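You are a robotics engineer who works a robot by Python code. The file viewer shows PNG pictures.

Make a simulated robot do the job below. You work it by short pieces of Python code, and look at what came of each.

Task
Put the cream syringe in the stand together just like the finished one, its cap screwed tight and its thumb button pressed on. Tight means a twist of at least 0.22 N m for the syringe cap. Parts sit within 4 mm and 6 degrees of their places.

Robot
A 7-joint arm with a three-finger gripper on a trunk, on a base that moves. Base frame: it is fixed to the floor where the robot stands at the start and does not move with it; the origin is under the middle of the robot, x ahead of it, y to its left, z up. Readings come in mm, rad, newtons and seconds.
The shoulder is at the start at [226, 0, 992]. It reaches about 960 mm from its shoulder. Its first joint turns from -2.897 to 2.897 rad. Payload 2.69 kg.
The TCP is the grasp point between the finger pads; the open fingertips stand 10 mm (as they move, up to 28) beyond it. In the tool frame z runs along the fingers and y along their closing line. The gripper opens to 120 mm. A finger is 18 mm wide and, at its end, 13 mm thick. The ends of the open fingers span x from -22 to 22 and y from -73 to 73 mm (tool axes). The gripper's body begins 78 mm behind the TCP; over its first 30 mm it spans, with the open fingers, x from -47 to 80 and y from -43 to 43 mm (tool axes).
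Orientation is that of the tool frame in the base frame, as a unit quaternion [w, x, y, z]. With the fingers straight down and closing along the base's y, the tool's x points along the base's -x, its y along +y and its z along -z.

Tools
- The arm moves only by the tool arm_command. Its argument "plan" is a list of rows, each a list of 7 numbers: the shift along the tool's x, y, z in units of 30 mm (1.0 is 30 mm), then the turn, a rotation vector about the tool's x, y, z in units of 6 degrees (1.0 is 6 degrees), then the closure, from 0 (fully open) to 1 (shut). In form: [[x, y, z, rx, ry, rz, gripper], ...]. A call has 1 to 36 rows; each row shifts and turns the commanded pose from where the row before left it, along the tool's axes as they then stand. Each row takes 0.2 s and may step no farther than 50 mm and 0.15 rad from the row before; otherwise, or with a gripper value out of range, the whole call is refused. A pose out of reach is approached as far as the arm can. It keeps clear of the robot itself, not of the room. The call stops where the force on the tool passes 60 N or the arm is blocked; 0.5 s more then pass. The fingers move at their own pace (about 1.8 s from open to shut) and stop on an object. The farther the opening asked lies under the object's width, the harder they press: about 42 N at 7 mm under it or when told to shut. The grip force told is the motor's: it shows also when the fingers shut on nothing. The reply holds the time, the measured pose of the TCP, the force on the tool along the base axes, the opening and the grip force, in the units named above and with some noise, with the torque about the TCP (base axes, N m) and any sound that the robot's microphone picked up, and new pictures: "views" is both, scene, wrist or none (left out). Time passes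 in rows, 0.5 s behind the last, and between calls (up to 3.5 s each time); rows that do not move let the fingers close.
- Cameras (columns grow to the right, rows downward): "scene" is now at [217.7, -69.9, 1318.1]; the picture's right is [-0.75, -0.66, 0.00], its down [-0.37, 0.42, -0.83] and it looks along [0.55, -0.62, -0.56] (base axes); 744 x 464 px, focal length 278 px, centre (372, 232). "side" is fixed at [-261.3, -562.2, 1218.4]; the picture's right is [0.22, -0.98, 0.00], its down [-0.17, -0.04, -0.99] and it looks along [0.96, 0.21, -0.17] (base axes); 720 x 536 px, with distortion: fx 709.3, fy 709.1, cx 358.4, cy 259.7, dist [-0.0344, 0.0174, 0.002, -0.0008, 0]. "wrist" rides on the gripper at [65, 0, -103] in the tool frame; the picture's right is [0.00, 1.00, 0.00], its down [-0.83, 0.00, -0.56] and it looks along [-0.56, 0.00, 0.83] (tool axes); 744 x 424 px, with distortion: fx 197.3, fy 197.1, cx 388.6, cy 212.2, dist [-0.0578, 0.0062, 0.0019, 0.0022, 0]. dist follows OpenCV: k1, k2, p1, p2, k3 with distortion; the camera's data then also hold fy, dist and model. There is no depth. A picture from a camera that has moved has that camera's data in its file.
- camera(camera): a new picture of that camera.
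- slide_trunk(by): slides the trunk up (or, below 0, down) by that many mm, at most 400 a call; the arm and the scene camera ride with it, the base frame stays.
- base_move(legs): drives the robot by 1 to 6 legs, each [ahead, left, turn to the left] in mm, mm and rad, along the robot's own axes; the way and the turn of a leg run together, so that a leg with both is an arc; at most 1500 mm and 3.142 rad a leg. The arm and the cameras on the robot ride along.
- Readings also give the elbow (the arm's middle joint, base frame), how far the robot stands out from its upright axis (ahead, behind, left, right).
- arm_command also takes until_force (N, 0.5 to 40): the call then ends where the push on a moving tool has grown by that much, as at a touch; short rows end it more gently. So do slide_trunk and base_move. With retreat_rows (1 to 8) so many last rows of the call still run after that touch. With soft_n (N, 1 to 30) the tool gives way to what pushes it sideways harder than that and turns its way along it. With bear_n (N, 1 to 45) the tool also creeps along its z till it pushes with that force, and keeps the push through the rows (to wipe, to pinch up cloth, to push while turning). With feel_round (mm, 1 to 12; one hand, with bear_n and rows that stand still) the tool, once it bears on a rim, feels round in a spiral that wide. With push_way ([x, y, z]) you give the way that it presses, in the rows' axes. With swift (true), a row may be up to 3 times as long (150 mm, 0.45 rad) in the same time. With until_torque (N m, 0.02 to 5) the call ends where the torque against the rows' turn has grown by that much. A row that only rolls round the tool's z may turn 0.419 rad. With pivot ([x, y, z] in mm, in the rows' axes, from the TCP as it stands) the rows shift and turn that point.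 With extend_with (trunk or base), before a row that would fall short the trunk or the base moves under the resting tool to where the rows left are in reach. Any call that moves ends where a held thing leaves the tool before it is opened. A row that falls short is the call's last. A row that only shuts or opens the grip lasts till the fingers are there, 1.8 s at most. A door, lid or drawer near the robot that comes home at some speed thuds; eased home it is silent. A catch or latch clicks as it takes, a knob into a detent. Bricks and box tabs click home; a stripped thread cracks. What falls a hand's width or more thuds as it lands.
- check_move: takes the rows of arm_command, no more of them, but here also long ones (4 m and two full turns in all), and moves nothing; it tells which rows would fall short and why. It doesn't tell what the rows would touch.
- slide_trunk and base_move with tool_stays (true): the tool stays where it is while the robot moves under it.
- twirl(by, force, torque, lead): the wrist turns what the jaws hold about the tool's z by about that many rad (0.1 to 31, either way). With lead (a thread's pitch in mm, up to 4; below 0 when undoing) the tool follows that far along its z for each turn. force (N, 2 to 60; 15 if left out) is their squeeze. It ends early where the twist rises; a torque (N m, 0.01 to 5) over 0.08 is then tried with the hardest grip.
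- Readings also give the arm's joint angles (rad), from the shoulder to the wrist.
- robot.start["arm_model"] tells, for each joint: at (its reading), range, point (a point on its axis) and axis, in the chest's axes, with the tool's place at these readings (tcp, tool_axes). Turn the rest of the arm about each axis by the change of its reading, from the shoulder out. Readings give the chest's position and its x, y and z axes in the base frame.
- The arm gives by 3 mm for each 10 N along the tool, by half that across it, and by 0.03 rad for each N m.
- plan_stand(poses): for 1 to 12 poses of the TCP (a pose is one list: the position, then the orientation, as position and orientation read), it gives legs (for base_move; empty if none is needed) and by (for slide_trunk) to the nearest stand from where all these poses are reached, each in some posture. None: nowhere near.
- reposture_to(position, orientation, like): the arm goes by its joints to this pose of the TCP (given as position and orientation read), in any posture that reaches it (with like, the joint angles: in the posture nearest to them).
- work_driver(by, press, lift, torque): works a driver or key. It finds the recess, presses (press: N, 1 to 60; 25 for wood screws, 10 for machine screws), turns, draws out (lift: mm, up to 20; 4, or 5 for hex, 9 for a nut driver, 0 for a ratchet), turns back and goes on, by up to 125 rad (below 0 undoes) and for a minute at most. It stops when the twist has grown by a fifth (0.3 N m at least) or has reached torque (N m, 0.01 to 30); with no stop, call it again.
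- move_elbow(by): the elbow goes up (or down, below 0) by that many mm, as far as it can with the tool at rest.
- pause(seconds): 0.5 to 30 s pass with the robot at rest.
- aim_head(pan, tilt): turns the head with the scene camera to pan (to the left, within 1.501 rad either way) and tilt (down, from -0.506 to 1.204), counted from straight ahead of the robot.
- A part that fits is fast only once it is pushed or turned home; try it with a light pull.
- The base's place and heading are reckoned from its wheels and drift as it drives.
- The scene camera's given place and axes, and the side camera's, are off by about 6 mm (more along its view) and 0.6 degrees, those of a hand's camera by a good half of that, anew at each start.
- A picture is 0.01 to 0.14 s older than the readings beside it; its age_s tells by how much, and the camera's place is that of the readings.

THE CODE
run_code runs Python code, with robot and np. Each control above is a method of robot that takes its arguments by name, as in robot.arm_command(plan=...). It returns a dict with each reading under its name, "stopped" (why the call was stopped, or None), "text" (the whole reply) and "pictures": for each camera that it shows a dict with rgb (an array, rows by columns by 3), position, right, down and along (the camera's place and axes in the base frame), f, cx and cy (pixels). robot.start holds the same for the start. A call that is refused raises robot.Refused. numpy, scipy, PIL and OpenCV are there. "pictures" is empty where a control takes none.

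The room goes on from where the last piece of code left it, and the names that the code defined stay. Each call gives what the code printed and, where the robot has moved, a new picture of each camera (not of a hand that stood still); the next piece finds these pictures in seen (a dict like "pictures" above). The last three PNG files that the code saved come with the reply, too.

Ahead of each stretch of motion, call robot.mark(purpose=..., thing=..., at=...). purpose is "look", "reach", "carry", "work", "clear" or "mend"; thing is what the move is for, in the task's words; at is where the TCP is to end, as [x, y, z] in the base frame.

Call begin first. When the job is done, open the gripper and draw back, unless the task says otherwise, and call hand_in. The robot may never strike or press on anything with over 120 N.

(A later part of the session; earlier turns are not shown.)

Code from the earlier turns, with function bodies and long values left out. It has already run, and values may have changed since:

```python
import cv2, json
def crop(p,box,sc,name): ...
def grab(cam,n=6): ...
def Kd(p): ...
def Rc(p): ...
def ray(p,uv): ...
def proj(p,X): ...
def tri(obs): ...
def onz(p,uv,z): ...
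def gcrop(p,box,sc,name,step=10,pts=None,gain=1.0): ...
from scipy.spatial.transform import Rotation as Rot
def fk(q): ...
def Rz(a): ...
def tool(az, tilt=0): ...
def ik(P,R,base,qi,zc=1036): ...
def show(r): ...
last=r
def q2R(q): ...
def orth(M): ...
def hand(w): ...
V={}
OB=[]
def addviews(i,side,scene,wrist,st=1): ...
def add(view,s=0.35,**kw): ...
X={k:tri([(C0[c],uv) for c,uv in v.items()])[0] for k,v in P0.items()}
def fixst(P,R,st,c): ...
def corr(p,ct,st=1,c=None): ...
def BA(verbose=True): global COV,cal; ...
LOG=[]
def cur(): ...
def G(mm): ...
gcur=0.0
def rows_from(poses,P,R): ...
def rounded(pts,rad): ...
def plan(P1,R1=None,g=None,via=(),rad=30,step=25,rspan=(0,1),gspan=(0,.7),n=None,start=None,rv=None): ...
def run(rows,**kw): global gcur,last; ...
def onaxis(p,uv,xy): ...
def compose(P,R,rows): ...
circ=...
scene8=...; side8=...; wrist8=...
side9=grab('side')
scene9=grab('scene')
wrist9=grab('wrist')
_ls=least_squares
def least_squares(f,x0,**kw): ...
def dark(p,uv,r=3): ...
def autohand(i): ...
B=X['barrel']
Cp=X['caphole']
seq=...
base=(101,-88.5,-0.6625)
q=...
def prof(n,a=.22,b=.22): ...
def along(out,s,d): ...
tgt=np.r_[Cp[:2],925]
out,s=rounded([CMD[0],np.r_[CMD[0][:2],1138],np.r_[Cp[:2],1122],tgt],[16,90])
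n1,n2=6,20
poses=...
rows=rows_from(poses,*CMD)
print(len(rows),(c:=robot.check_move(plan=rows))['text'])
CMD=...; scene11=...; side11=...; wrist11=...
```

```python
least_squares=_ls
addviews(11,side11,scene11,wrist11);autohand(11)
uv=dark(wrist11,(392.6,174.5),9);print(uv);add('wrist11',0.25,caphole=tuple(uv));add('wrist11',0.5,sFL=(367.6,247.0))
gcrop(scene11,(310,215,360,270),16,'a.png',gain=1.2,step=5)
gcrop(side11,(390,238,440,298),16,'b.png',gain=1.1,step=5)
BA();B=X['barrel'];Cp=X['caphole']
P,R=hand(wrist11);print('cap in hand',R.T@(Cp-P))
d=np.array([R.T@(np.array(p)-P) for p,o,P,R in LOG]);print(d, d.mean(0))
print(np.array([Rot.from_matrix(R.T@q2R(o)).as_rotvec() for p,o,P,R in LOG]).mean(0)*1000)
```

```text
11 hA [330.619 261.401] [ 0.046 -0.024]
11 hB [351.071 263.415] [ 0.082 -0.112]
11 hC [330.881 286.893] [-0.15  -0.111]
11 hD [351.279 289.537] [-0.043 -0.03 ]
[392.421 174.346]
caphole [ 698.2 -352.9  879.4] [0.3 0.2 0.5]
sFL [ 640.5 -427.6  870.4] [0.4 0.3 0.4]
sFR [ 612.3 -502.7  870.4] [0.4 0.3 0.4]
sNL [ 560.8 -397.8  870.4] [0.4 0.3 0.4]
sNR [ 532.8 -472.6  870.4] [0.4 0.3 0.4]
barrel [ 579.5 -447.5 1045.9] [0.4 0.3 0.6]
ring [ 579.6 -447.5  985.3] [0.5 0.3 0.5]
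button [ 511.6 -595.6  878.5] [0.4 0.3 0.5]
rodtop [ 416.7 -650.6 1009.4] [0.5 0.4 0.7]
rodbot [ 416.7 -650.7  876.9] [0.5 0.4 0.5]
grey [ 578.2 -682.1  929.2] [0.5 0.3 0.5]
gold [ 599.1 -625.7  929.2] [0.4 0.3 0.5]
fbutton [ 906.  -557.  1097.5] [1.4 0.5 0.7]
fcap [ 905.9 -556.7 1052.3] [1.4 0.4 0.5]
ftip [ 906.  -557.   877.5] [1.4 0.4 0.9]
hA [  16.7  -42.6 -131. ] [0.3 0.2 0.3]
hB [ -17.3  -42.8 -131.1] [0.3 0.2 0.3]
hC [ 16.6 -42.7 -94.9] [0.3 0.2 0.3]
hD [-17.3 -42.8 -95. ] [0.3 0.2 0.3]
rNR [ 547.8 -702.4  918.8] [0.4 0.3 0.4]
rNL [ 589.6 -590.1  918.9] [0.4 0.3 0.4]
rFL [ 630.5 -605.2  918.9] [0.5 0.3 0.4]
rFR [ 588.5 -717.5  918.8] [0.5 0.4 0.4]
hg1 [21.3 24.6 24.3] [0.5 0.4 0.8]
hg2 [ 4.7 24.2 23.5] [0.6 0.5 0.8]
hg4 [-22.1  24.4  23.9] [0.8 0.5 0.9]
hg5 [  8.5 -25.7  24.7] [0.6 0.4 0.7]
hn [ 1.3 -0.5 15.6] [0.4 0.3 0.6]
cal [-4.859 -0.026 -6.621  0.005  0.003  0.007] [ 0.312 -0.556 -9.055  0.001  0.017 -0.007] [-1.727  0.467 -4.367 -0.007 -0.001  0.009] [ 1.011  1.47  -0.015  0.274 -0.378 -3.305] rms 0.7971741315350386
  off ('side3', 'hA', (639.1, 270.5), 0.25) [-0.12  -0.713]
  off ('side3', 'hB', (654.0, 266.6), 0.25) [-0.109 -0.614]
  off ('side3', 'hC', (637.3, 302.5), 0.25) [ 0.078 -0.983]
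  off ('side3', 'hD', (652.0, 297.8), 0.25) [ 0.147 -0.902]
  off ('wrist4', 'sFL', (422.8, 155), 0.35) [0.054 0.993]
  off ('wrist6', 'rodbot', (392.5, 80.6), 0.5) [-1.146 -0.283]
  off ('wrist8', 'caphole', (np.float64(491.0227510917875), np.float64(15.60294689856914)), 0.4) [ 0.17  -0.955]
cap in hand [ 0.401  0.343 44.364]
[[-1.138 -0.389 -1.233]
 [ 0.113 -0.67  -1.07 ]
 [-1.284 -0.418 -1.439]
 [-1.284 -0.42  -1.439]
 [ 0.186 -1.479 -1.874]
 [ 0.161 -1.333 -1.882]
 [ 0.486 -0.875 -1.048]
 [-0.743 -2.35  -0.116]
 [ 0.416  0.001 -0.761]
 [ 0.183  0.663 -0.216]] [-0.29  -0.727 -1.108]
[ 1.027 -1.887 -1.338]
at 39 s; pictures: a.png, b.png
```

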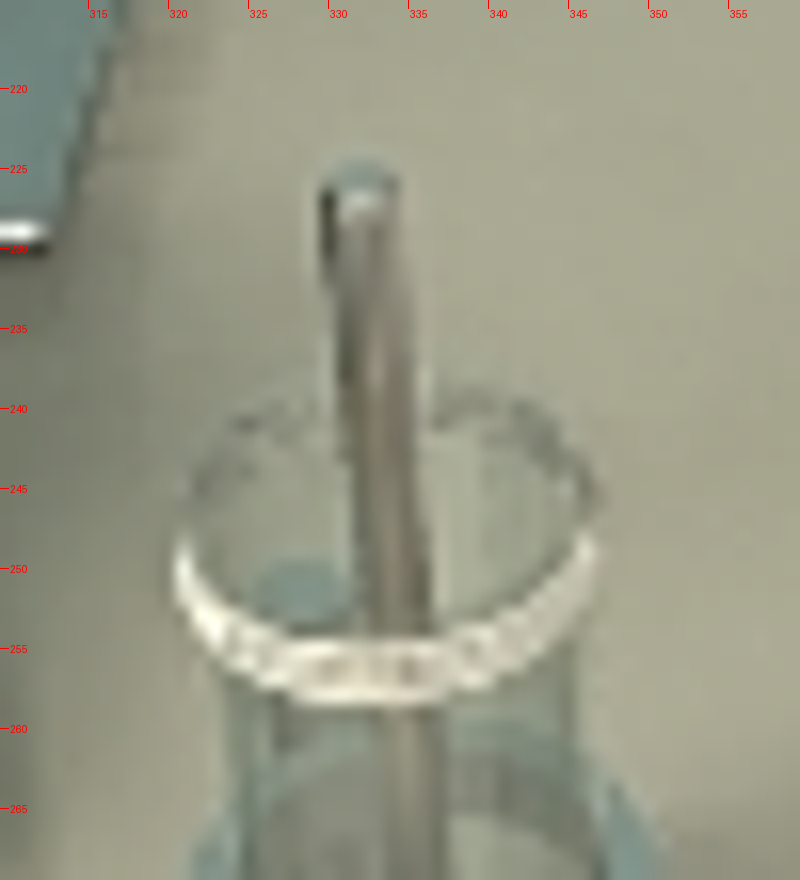

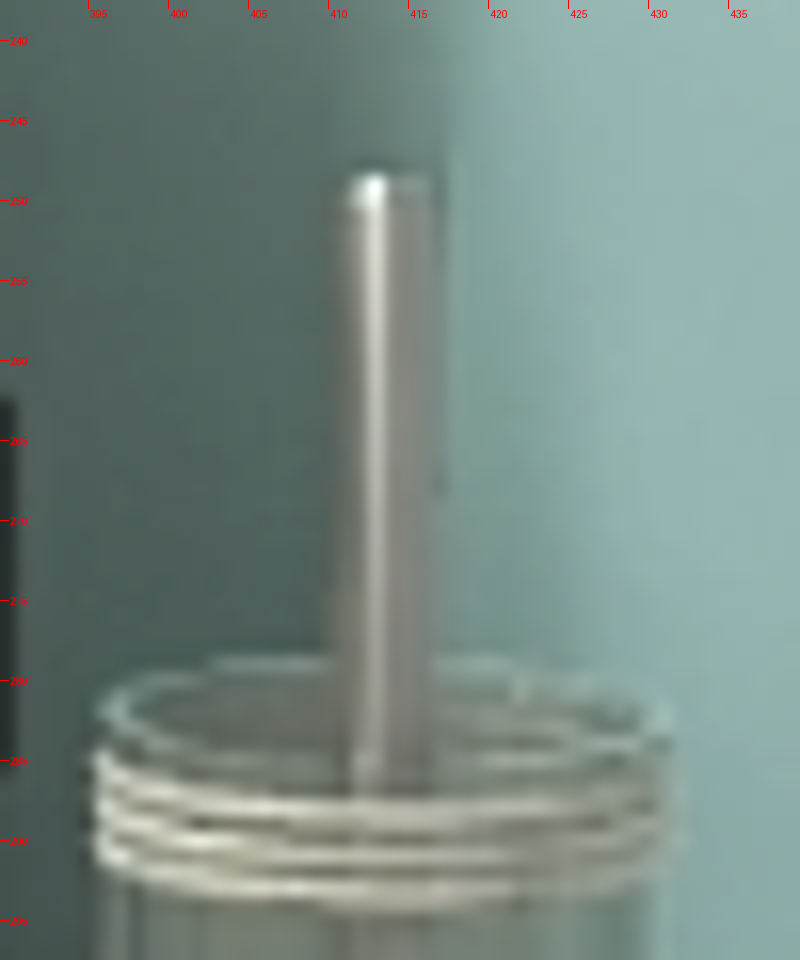

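```python
RT=tri([(corr(side11,'side'),(413.75,248.7)),(corr(scene11,'scene'),(331.95,226.0))]);print('rod top',RT);RT=RT[0]
P,R=cur();CMD=(P,CMD[1])
tgt=np.r_[Cp[:2],889]+R@[0,0.4,0]
rows=plan(tgt,g=G(70),start=CMD,n=5)+[[0,0,0,0,0,0,G(70)],[0,0,0,0,0,0,G(40)]]
robot.mark(purpose="reach",thing="syringe cap",at=list(tgt))
run(rows);CMD=compose(*CMD,rows);print(CMD[0])
side12=grab('side'); scene12=grab('scene'); wrist12=grab('wrist')
e=proj(corr(wrist12,'wrist'),Cp)[0];uv=dark(wrist12,e,11);print(e,uv)
P,R=hand(wrist12);cap_h=R.T@(onz(corr(wrist12,'wrist'),uv,Cp[2])-P);print('cap in hand',cap_h,'axis',R.T@[0,0,-1])
gcrop(wrist12,(290,70,500,270),5,'a.png',gain=1.3,pts=proj(corr(wrist12,'wrist'),np.r_[circ(Cp,27.3),[Cp]]))
gcrop(side12,(310,290,420,410),8,'b.png',gain=1.2)
```

```text
rod top (array([ 578.8, -447.5, 1088.1]), [0.4, 0.4])
{'stopped': None, 'time_s': 41.3, 'position': [698.8, -352.4, 889.2], 'orientation': [0.001, 0.825, 0.565, 0.0], 'wrist_force': [0.1, 0.4, 0.1], 'torque': [-0.01, -0.01, -0.04], 'finger_gap': 54.3, 'finger_force': 37.1, 'joint angles': [-1.407, 1.848, 1.51, 2.002, 1.293, 1.506, -2.457]}
  hand [ 700.35 -353.37  889.01] z [ 0.002 -0.003 -1.   ] az 68.77 trunk [-614.0, -1.0]
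  >> ['mean force: [0.18, -0.14, -0.05]', "joints allow a turn about the tool's z of: [5.411, -0.524]"]
[ 698.528 -353.083  889.001]
[389.855 195.944] [392.635 195.442]
cap in hand [ 0.012 -0.324  9.593] axis [ 0.003 -0.003  1.   ]
at 41 s; pictures: scene, wrist, side, a.png, b.png
```

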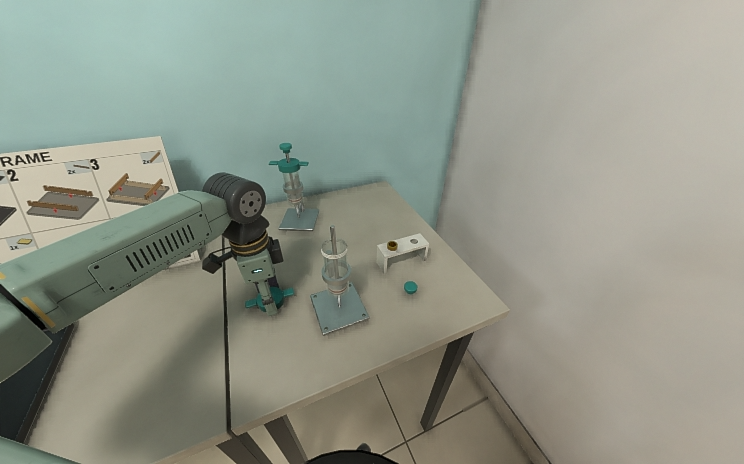

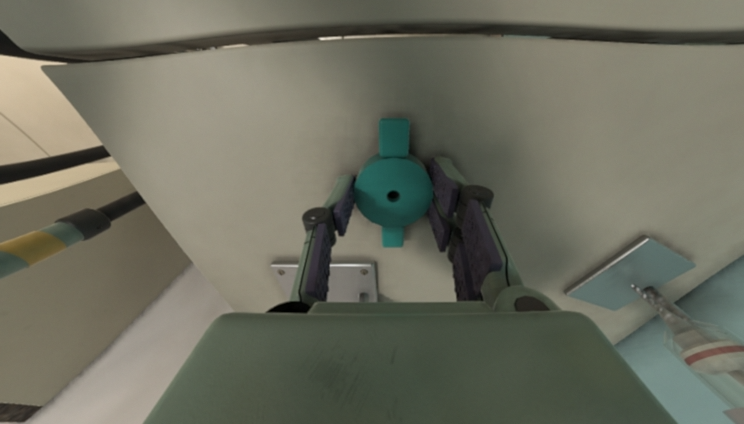

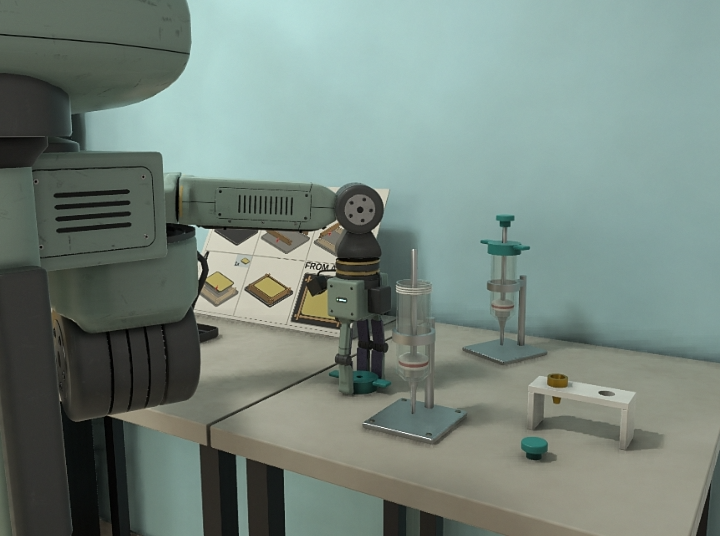

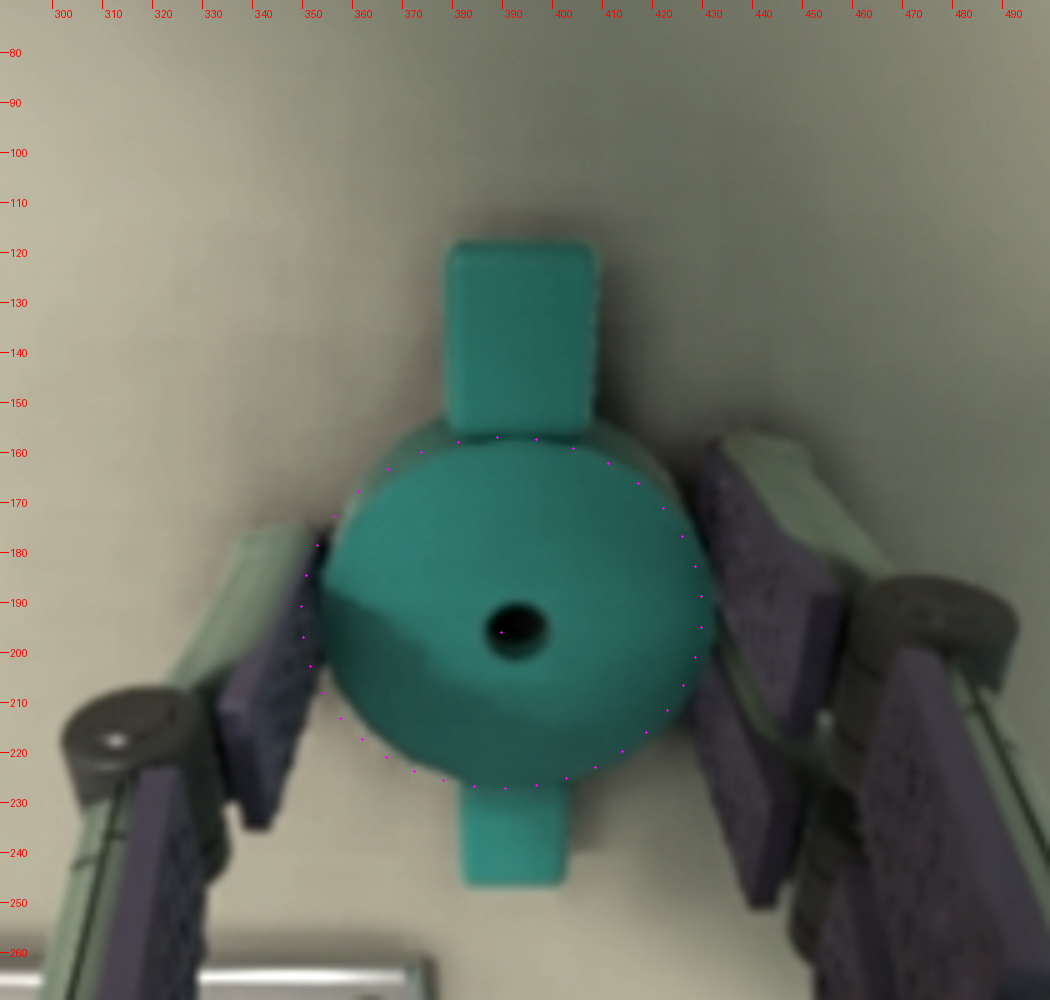

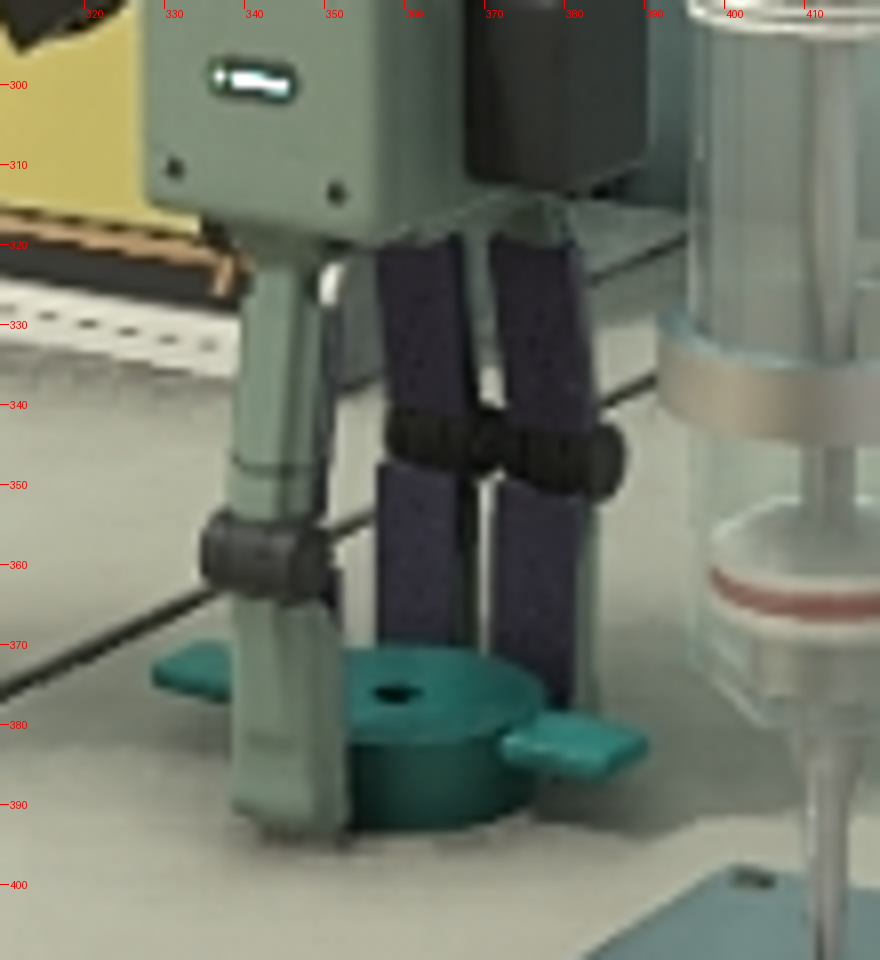

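```python
CMD=(np.array([700.3,-353.3,889.0]),CMD[1])
tgt=np.r_[579.3,-447.5,1108]
rows=plan(tgt,tool(68.5),via=[np.r_[CMD[0][:2],1134],np.r_[tgt[:2],1134]],rad=[100,18],step=26,start=CMD)
print(len(rows),(c:=robot.check_move(plan=rows))['text'])
if 'every row' in c['text']:
    robot.mark(purpose="carry",thing="syringe cap over the rod",at=list(tgt))
    run(rows);CMD=compose(*CMD,rows);print(CMD[0])
    side13=grab('side'); scene13=grab('scene'); wrist13=grab('wrist')
    P,R=hand(wrist13);ch=P+R@cap_h;print('cap hole',ch)
    c0=np.r_[RT[:2],ch[2]]
    gcrop(wrist13,(330,110,460,250),7,'a.png',gain=1.3,pts=proj(corr(wrist13,'wrist'),np.r_[circ(c0,27.3),circ(RT,4,n=12)]))
    gcrop(side13,(365,210,460,300),11,'b.png',gain=1.2,pts=proj(corr(side13,'side'),np.r_[circ(c0,27.3),[c0]]))
    gcrop(scene13,(295,190,370,265),13,'c.png',gain=1.2,pts=proj(corr(scene13,'scene'),np.r_[circ(c0,27.3),[c0]]))
```

```text
20 every row is in reach
{'stopped': None, 'time_s': 45.6, 'position': [579.2, -448.7, 1109.1], 'orientation': [0.001, 0.825, 0.565, 0.0], 'wrist_force': [-0.1, 0.0, -0.3], 'torque': [-0.01, 0.05, 0.01], 'finger_gap': 54.3, 'finger_force': 41.6, 'joint angles': [-1.194, 2.114, 1.072, 1.874, 0.885, 1.806, -2.772]}
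  hand [ 579.86 -449.14 1108.3 ] z [ 0.002 -0.002 -1.   ] az 68.67 trunk [-614.0, -1.0]
  >> ["joints allow a turn about the tool's z of: [5.934, 0.0]"]
[ 579.3 -447.5 1108. ]
cap hole [ 579.582 -449.023 1098.703]
at 46 s; pictures: scene, wrist, side, a.png, b.png, c.png
```

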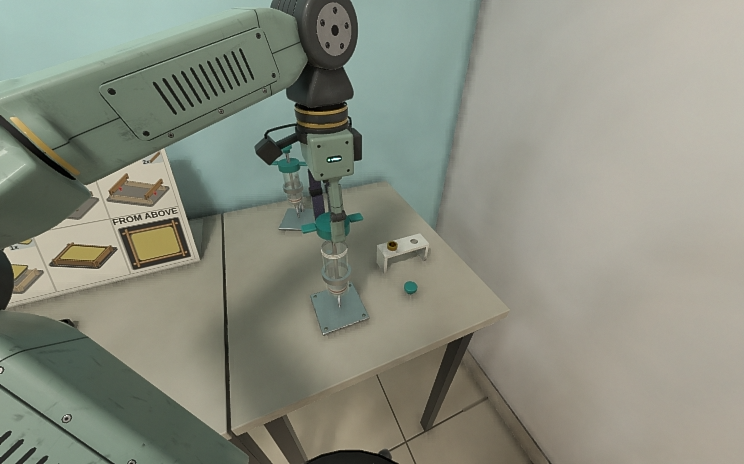

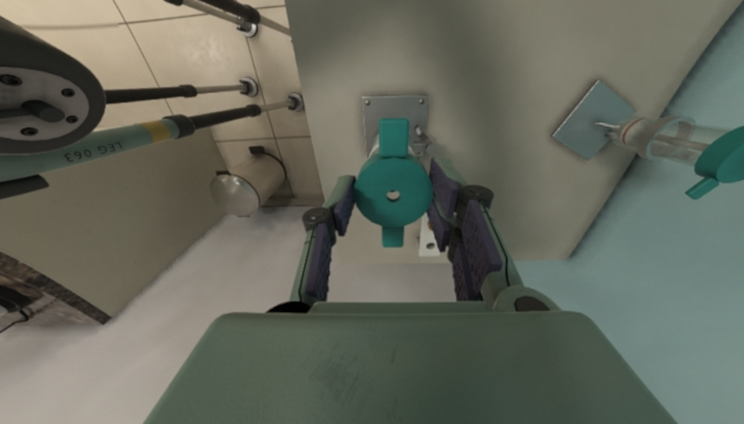

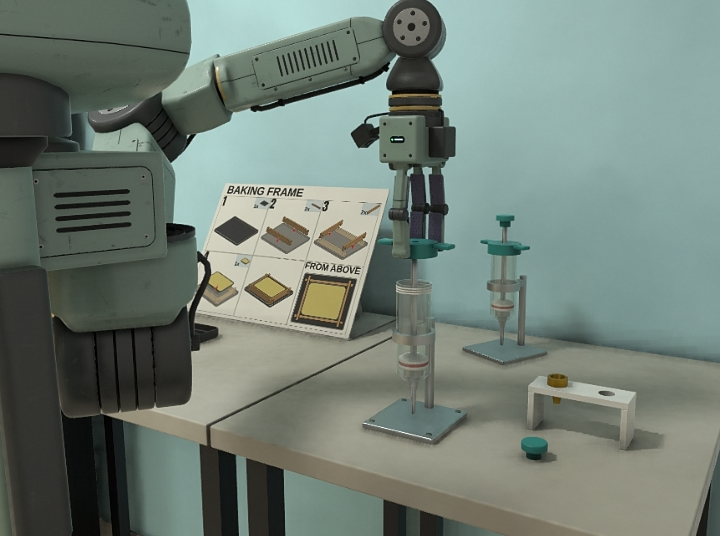

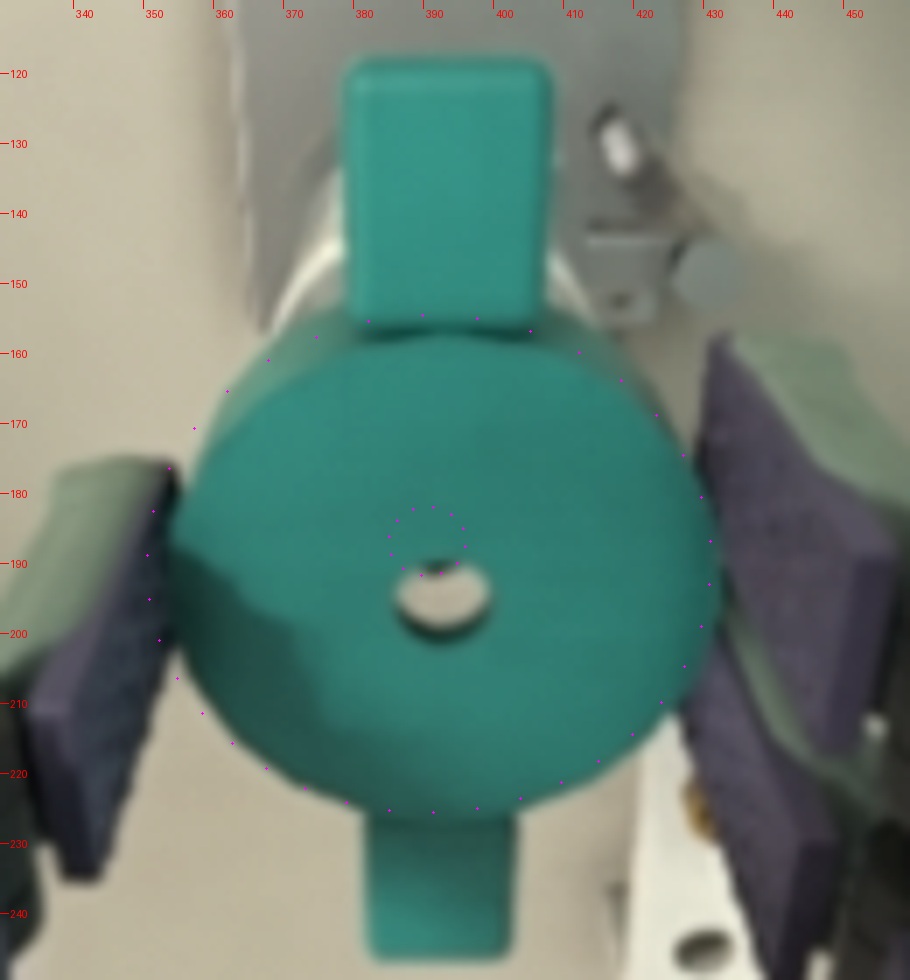

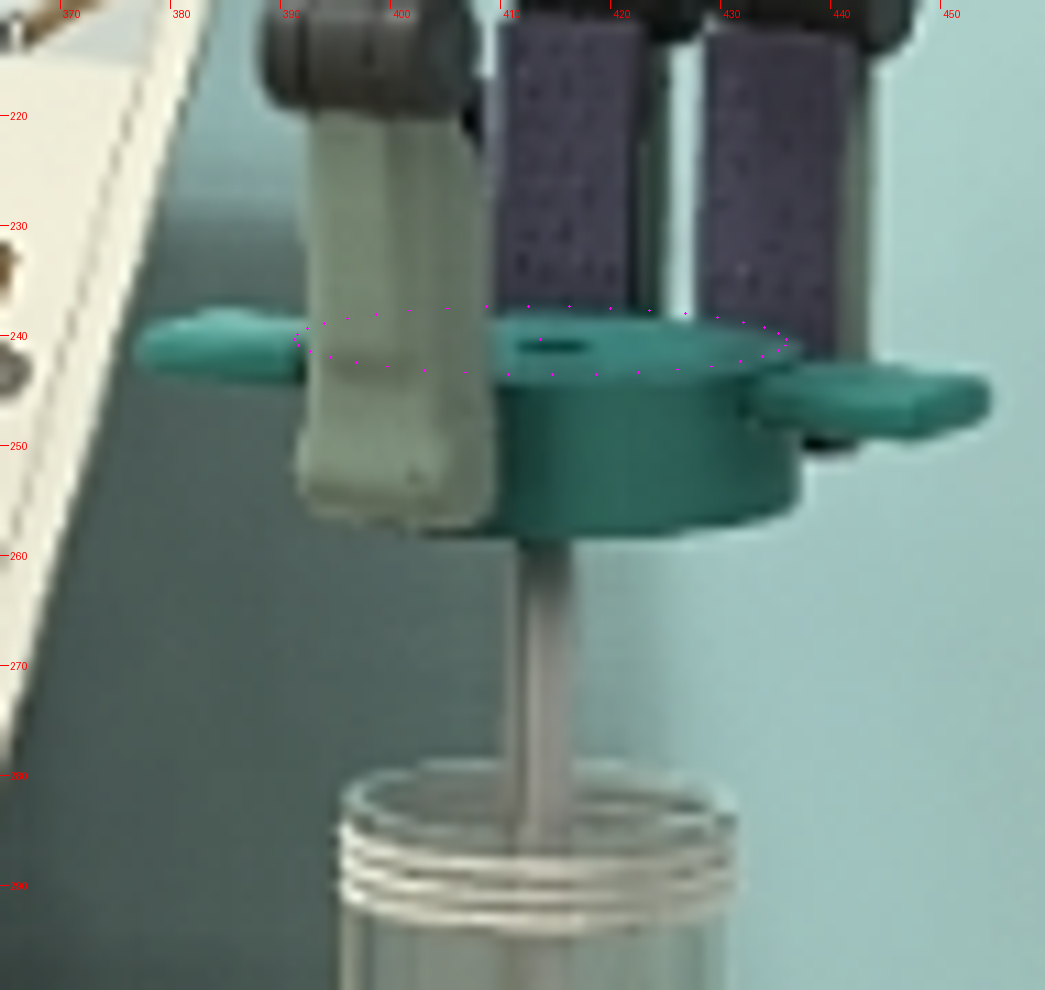

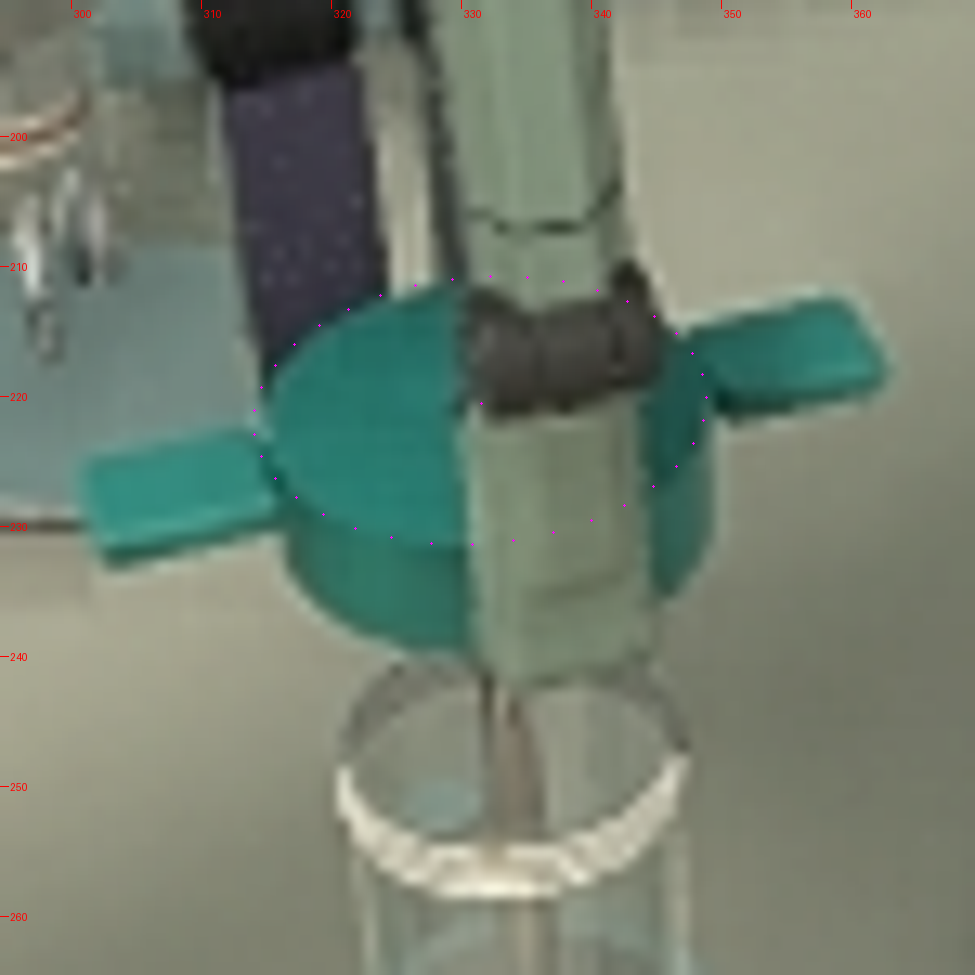

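```python
p1=CMD[0]+[-0.3,1.2,-1.0];tgt=np.r_[p1[:2],1061]
poses=[(p1,CMD[1],gcur)]+[(np.r_[p1[:2],z],CMD[1],gcur) for z in [1105.5,1103.5,1101.5,1099,1096,1092,1087,1082,1077,1073,1070,1068,1066.5,1065,1063.5,1062,1061]]
rows=rows_from(poses,*CMD)
robot.mark(purpose="carry",thing="syringe cap onto the barrel",at=list(tgt))
run(rows,until_force=4)
side14=grab('side'); scene14=grab('scene'); wrist14=grab('wrist')
P,R=hand(wrist14);ch=P+R@cap_h;print('cap hole',ch)
c0=np.r_[B[:2],ch[2]]
gcrop(wrist14,(330,110,460,250),7,'a.png',gain=1.3,pts=proj(corr(wrist14,'wrist'),np.r_[circ(c0,27.3)]))
gcrop(side14,(365,220,460,310),11,'b.png',gain=1.2,pts=proj(corr(side14,'side'),np.r_[circ(c0,27.3),[c0]]))
gcrop(scene14,(295,200,370,275),13,'c.png',gain=1.2,pts=proj(corr(scene14,'scene'),np.r_[circ(c0,27.3),[c0]]))
```

```text
{'stopped': "stopped in row 13: the force on the tool changed by as much as was asked; the commanded pose now lies on the row's line, as far along as the tool got", 'time_s': 48.7, 'position': [576.4, -446.7, 1074.8], 'orientation': [0.001, 0.825, 0.565, 0.0], 'wrist_force': [0.1, -0.3, 0.2], 'torque': [-0.05, -0.01, -0.01], 'finger_gap': 54.3, 'finger_force': 41.7, 'joint angles': [-1.215, 2.08, 1.108, 1.96, 0.918, 1.744, -2.789]}
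  hand [ 577.67 -446.5  1073.75] z [ 0.002 -0.001 -1.   ] az 68.71 trunk [-614.0, -1.0]
  >> ["joints allow a turn about the tool's z of: [5.934, 0.0]", "stopped in row 13: the force on the tool changed by as much as was asked; the commanded pose now lies on the row's line, as far along as the tool got"]
cap hole [ 577.394 -446.376 1064.157]
at 49 s; pictures: scene, wrist, side, a.png, b.png, c.png
```

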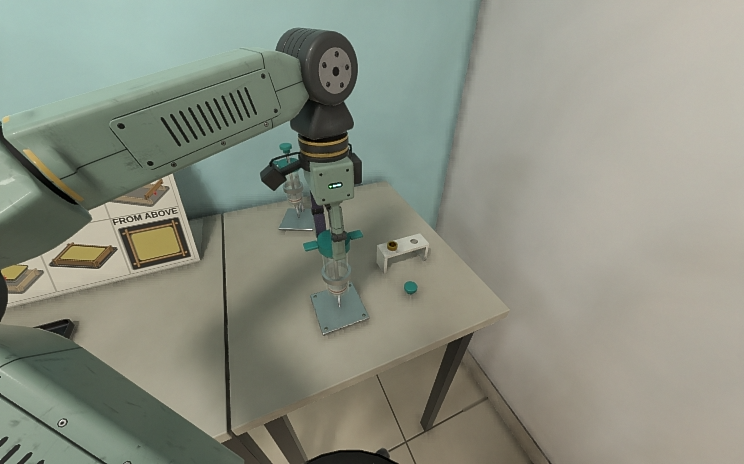

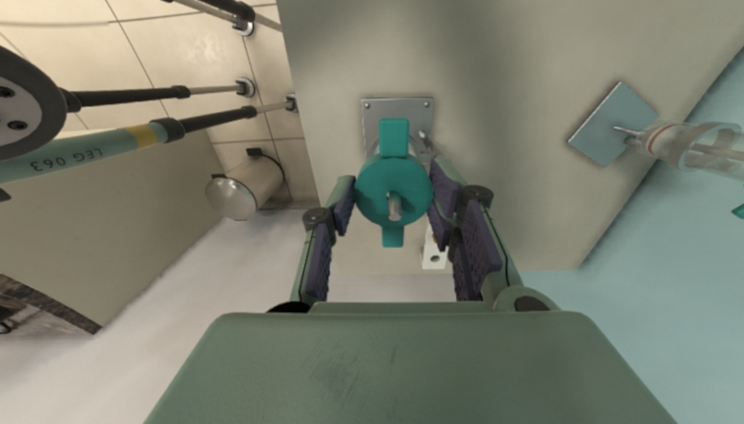

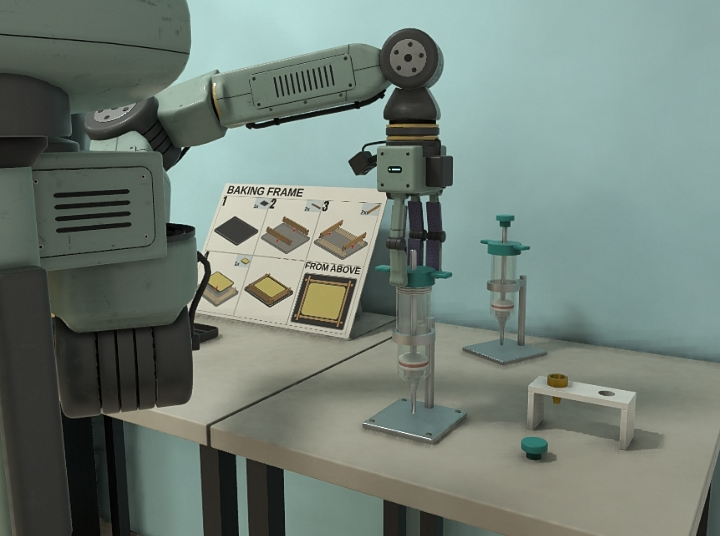

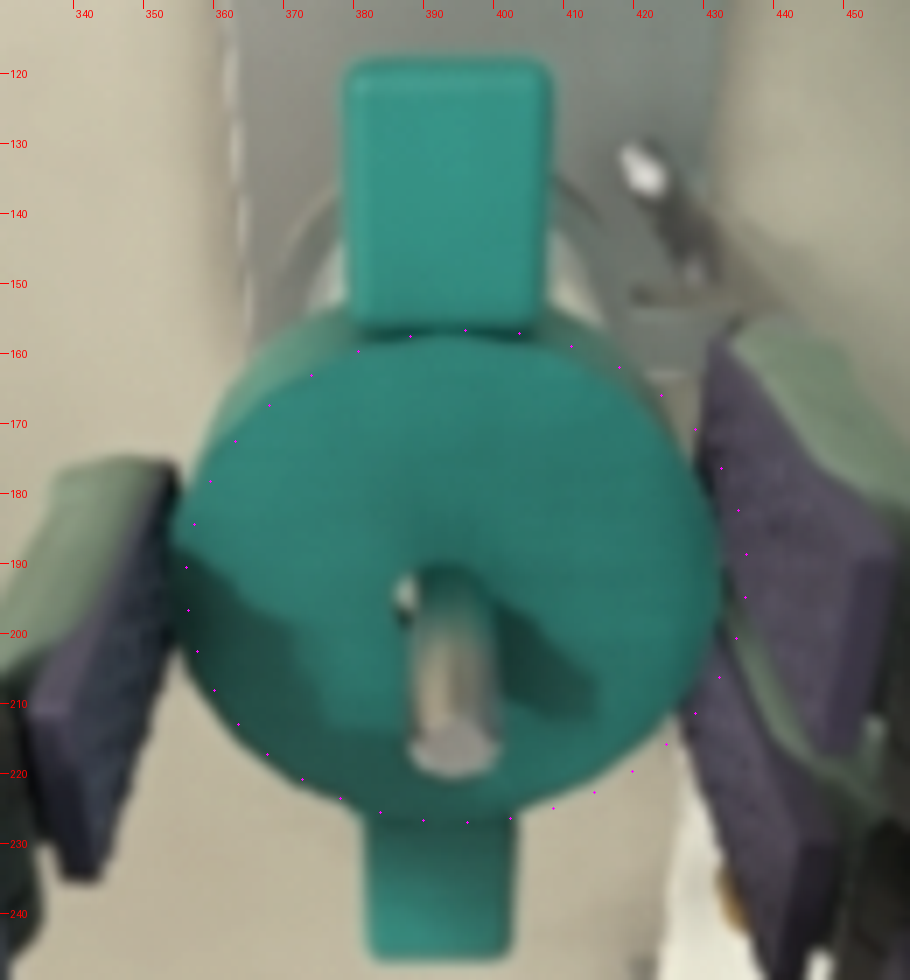

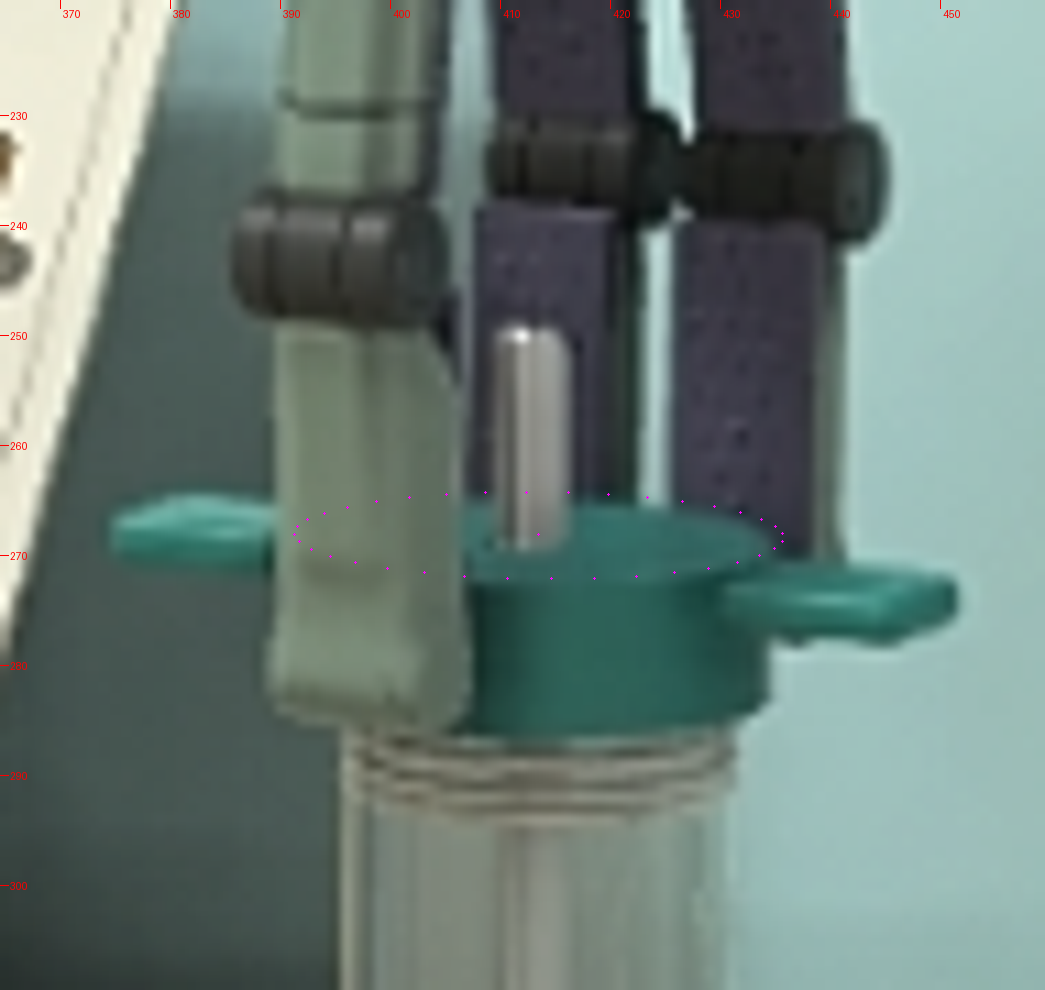

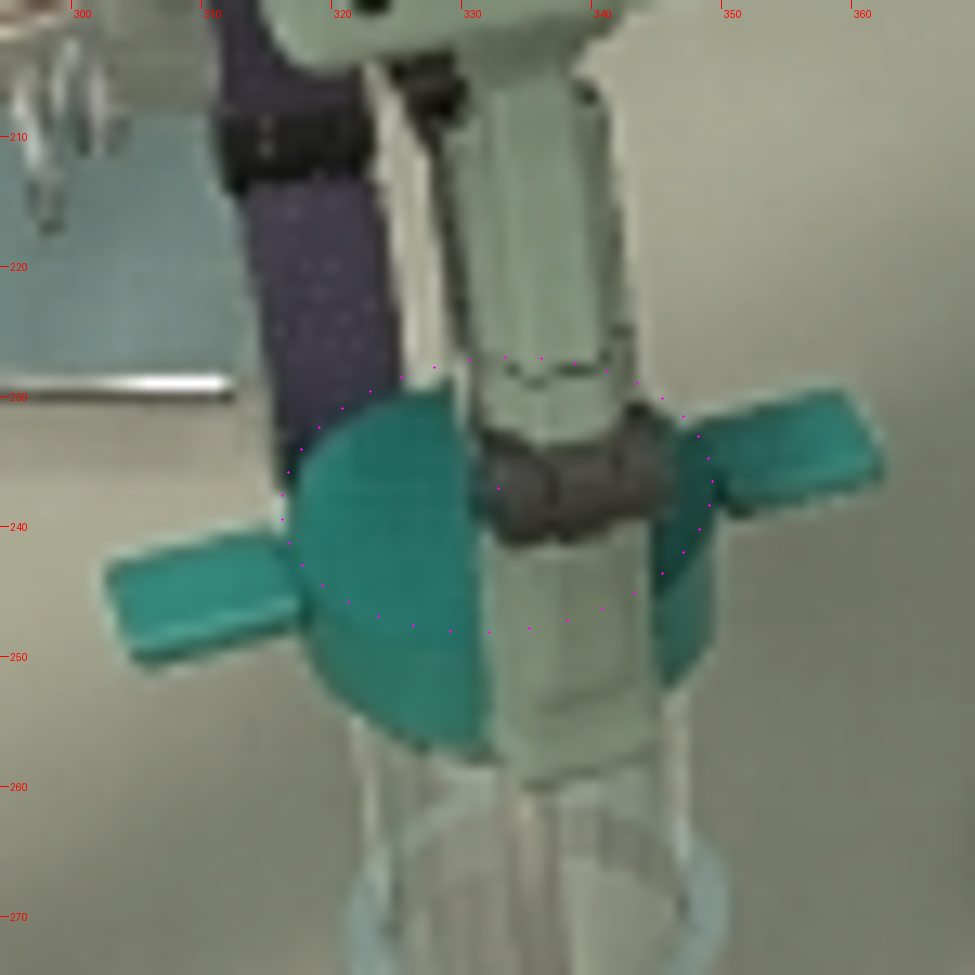

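```python
def nudge(d,n=1,g=None,rz=0):
    P,R=cur();v=R.T@np.array(d,float)/30/n
    return [[*map(float,v),0,0,rz,gcur if g is None else g]]*n
robot.mark(purpose="carry",thing="syringe cap onto the barrel",at=[579.7,-447.6,1064])
run(nudge([1.6,-0.9,0]))
P,R=cur();print('cap hole',P+R@cap_h)
```

```text
{'stopped': None, 'time_s': 49.7, 'position': [580.0, -446.5, 1074.6], 'orientation': [0.001, 0.825, 0.565, 0.0], 'wrist_force': [-0.1, 0.3, -0.5], 'torque': [0.0, 0.0, -0.03], 'finger_gap': 54.3, 'finger_force': 41.7, 'joint angles': [-1.213, 2.08, 1.114, 1.955, 0.922, 1.745, -2.784]}
  hand [ 580.04 -448.13 1072.4 ] z [ 0.003 -0.    -1.   ] az 68.69 trunk [-614.0, -1.0]
  >> ["joints allow a turn about the tool's z of: [5.934, 0.0]"]
cap hole [ 579.777 -448.01  1062.806]
at 50 s; pictures: scene, wrist, side
```

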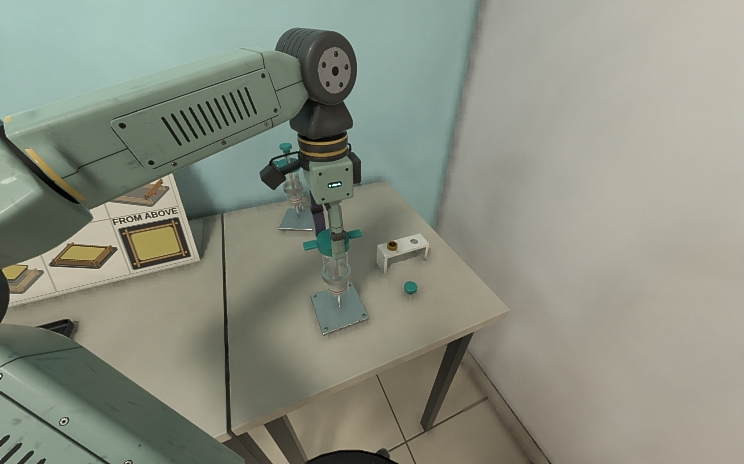

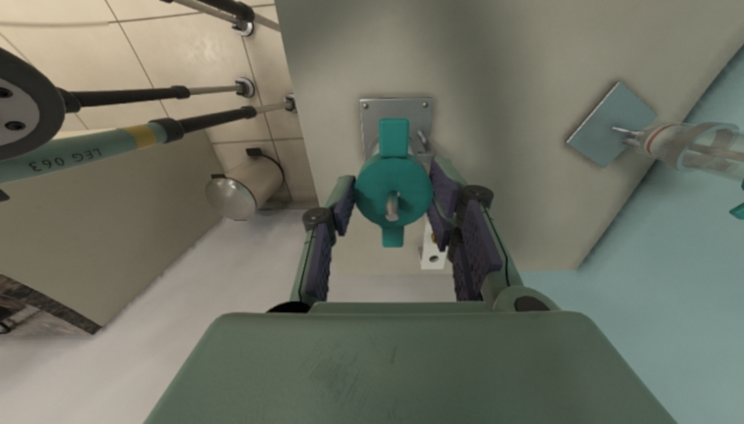

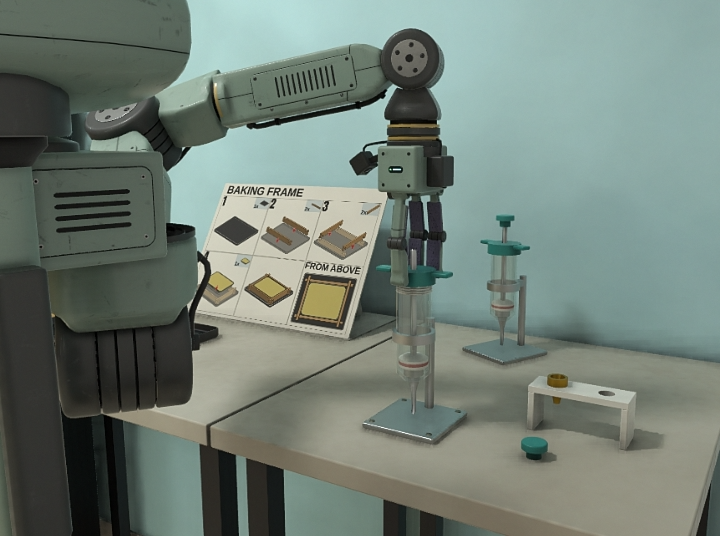

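```python
run(nudge([0,0.2,-12],n=6),until_force=5)
def lookcap():
    global sideN,sceneN,wristN
    sideN=grab('side'); sceneN=grab('scene'); wristN=grab('wrist')
    P,R=hand(wristN);ch=P+R@cap_h;print('cap hole',ch)
    c0=np.r_[B[:2],ch[2]]
    gcrop(wristN,(330,110,460,250),7,'a.png',gain=1.3,pts=proj(corr(wristN,'wrist'),np.r_[circ(c0,27.3)]))
    gcrop(sideN,(365,205,545,310),6,'b.png',gain=1.2,pts=proj(corr(sideN,'side'),np.r_[circ(c0,27.3),[c0]]))
lookcap()
```

```text
{'stopped': "stopped in row 3: the force on the tool changed by as much as was asked; the commanded pose now lies on the row's line, as far along as the tool got", 'time_s': 50.9, 'position': [578.8, -447.0, 1071.7], 'orientation': [0.001, 0.825, 0.565, 0.0], 'wrist_force': [-0.7, 0.0, -0.6], 'torque': [-0.01, -0.02, -0.03], 'finger_gap': 54.3, 'finger_force': 41.9, 'joint angles': [-1.211, 2.077, 1.119, 1.958, 0.925, 1.738, -2.786]}
  hand [ 580.34 -447.45 1071.34] z [ 0.002 -0.002 -1.   ] az 68.74 trunk [-614.0, -1.0]
  >> ["joints allow a turn about the tool's z of: [5.934, 0.0]", "stopped in row 3: the force on the tool changed by as much as was asked; the commanded pose now lies on the row's line, as far along as the tool got"]
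cap hole [ 580.063 -447.339 1061.749]
at 51 s; pictures: scene, wrist, side, a.png, b.png
```

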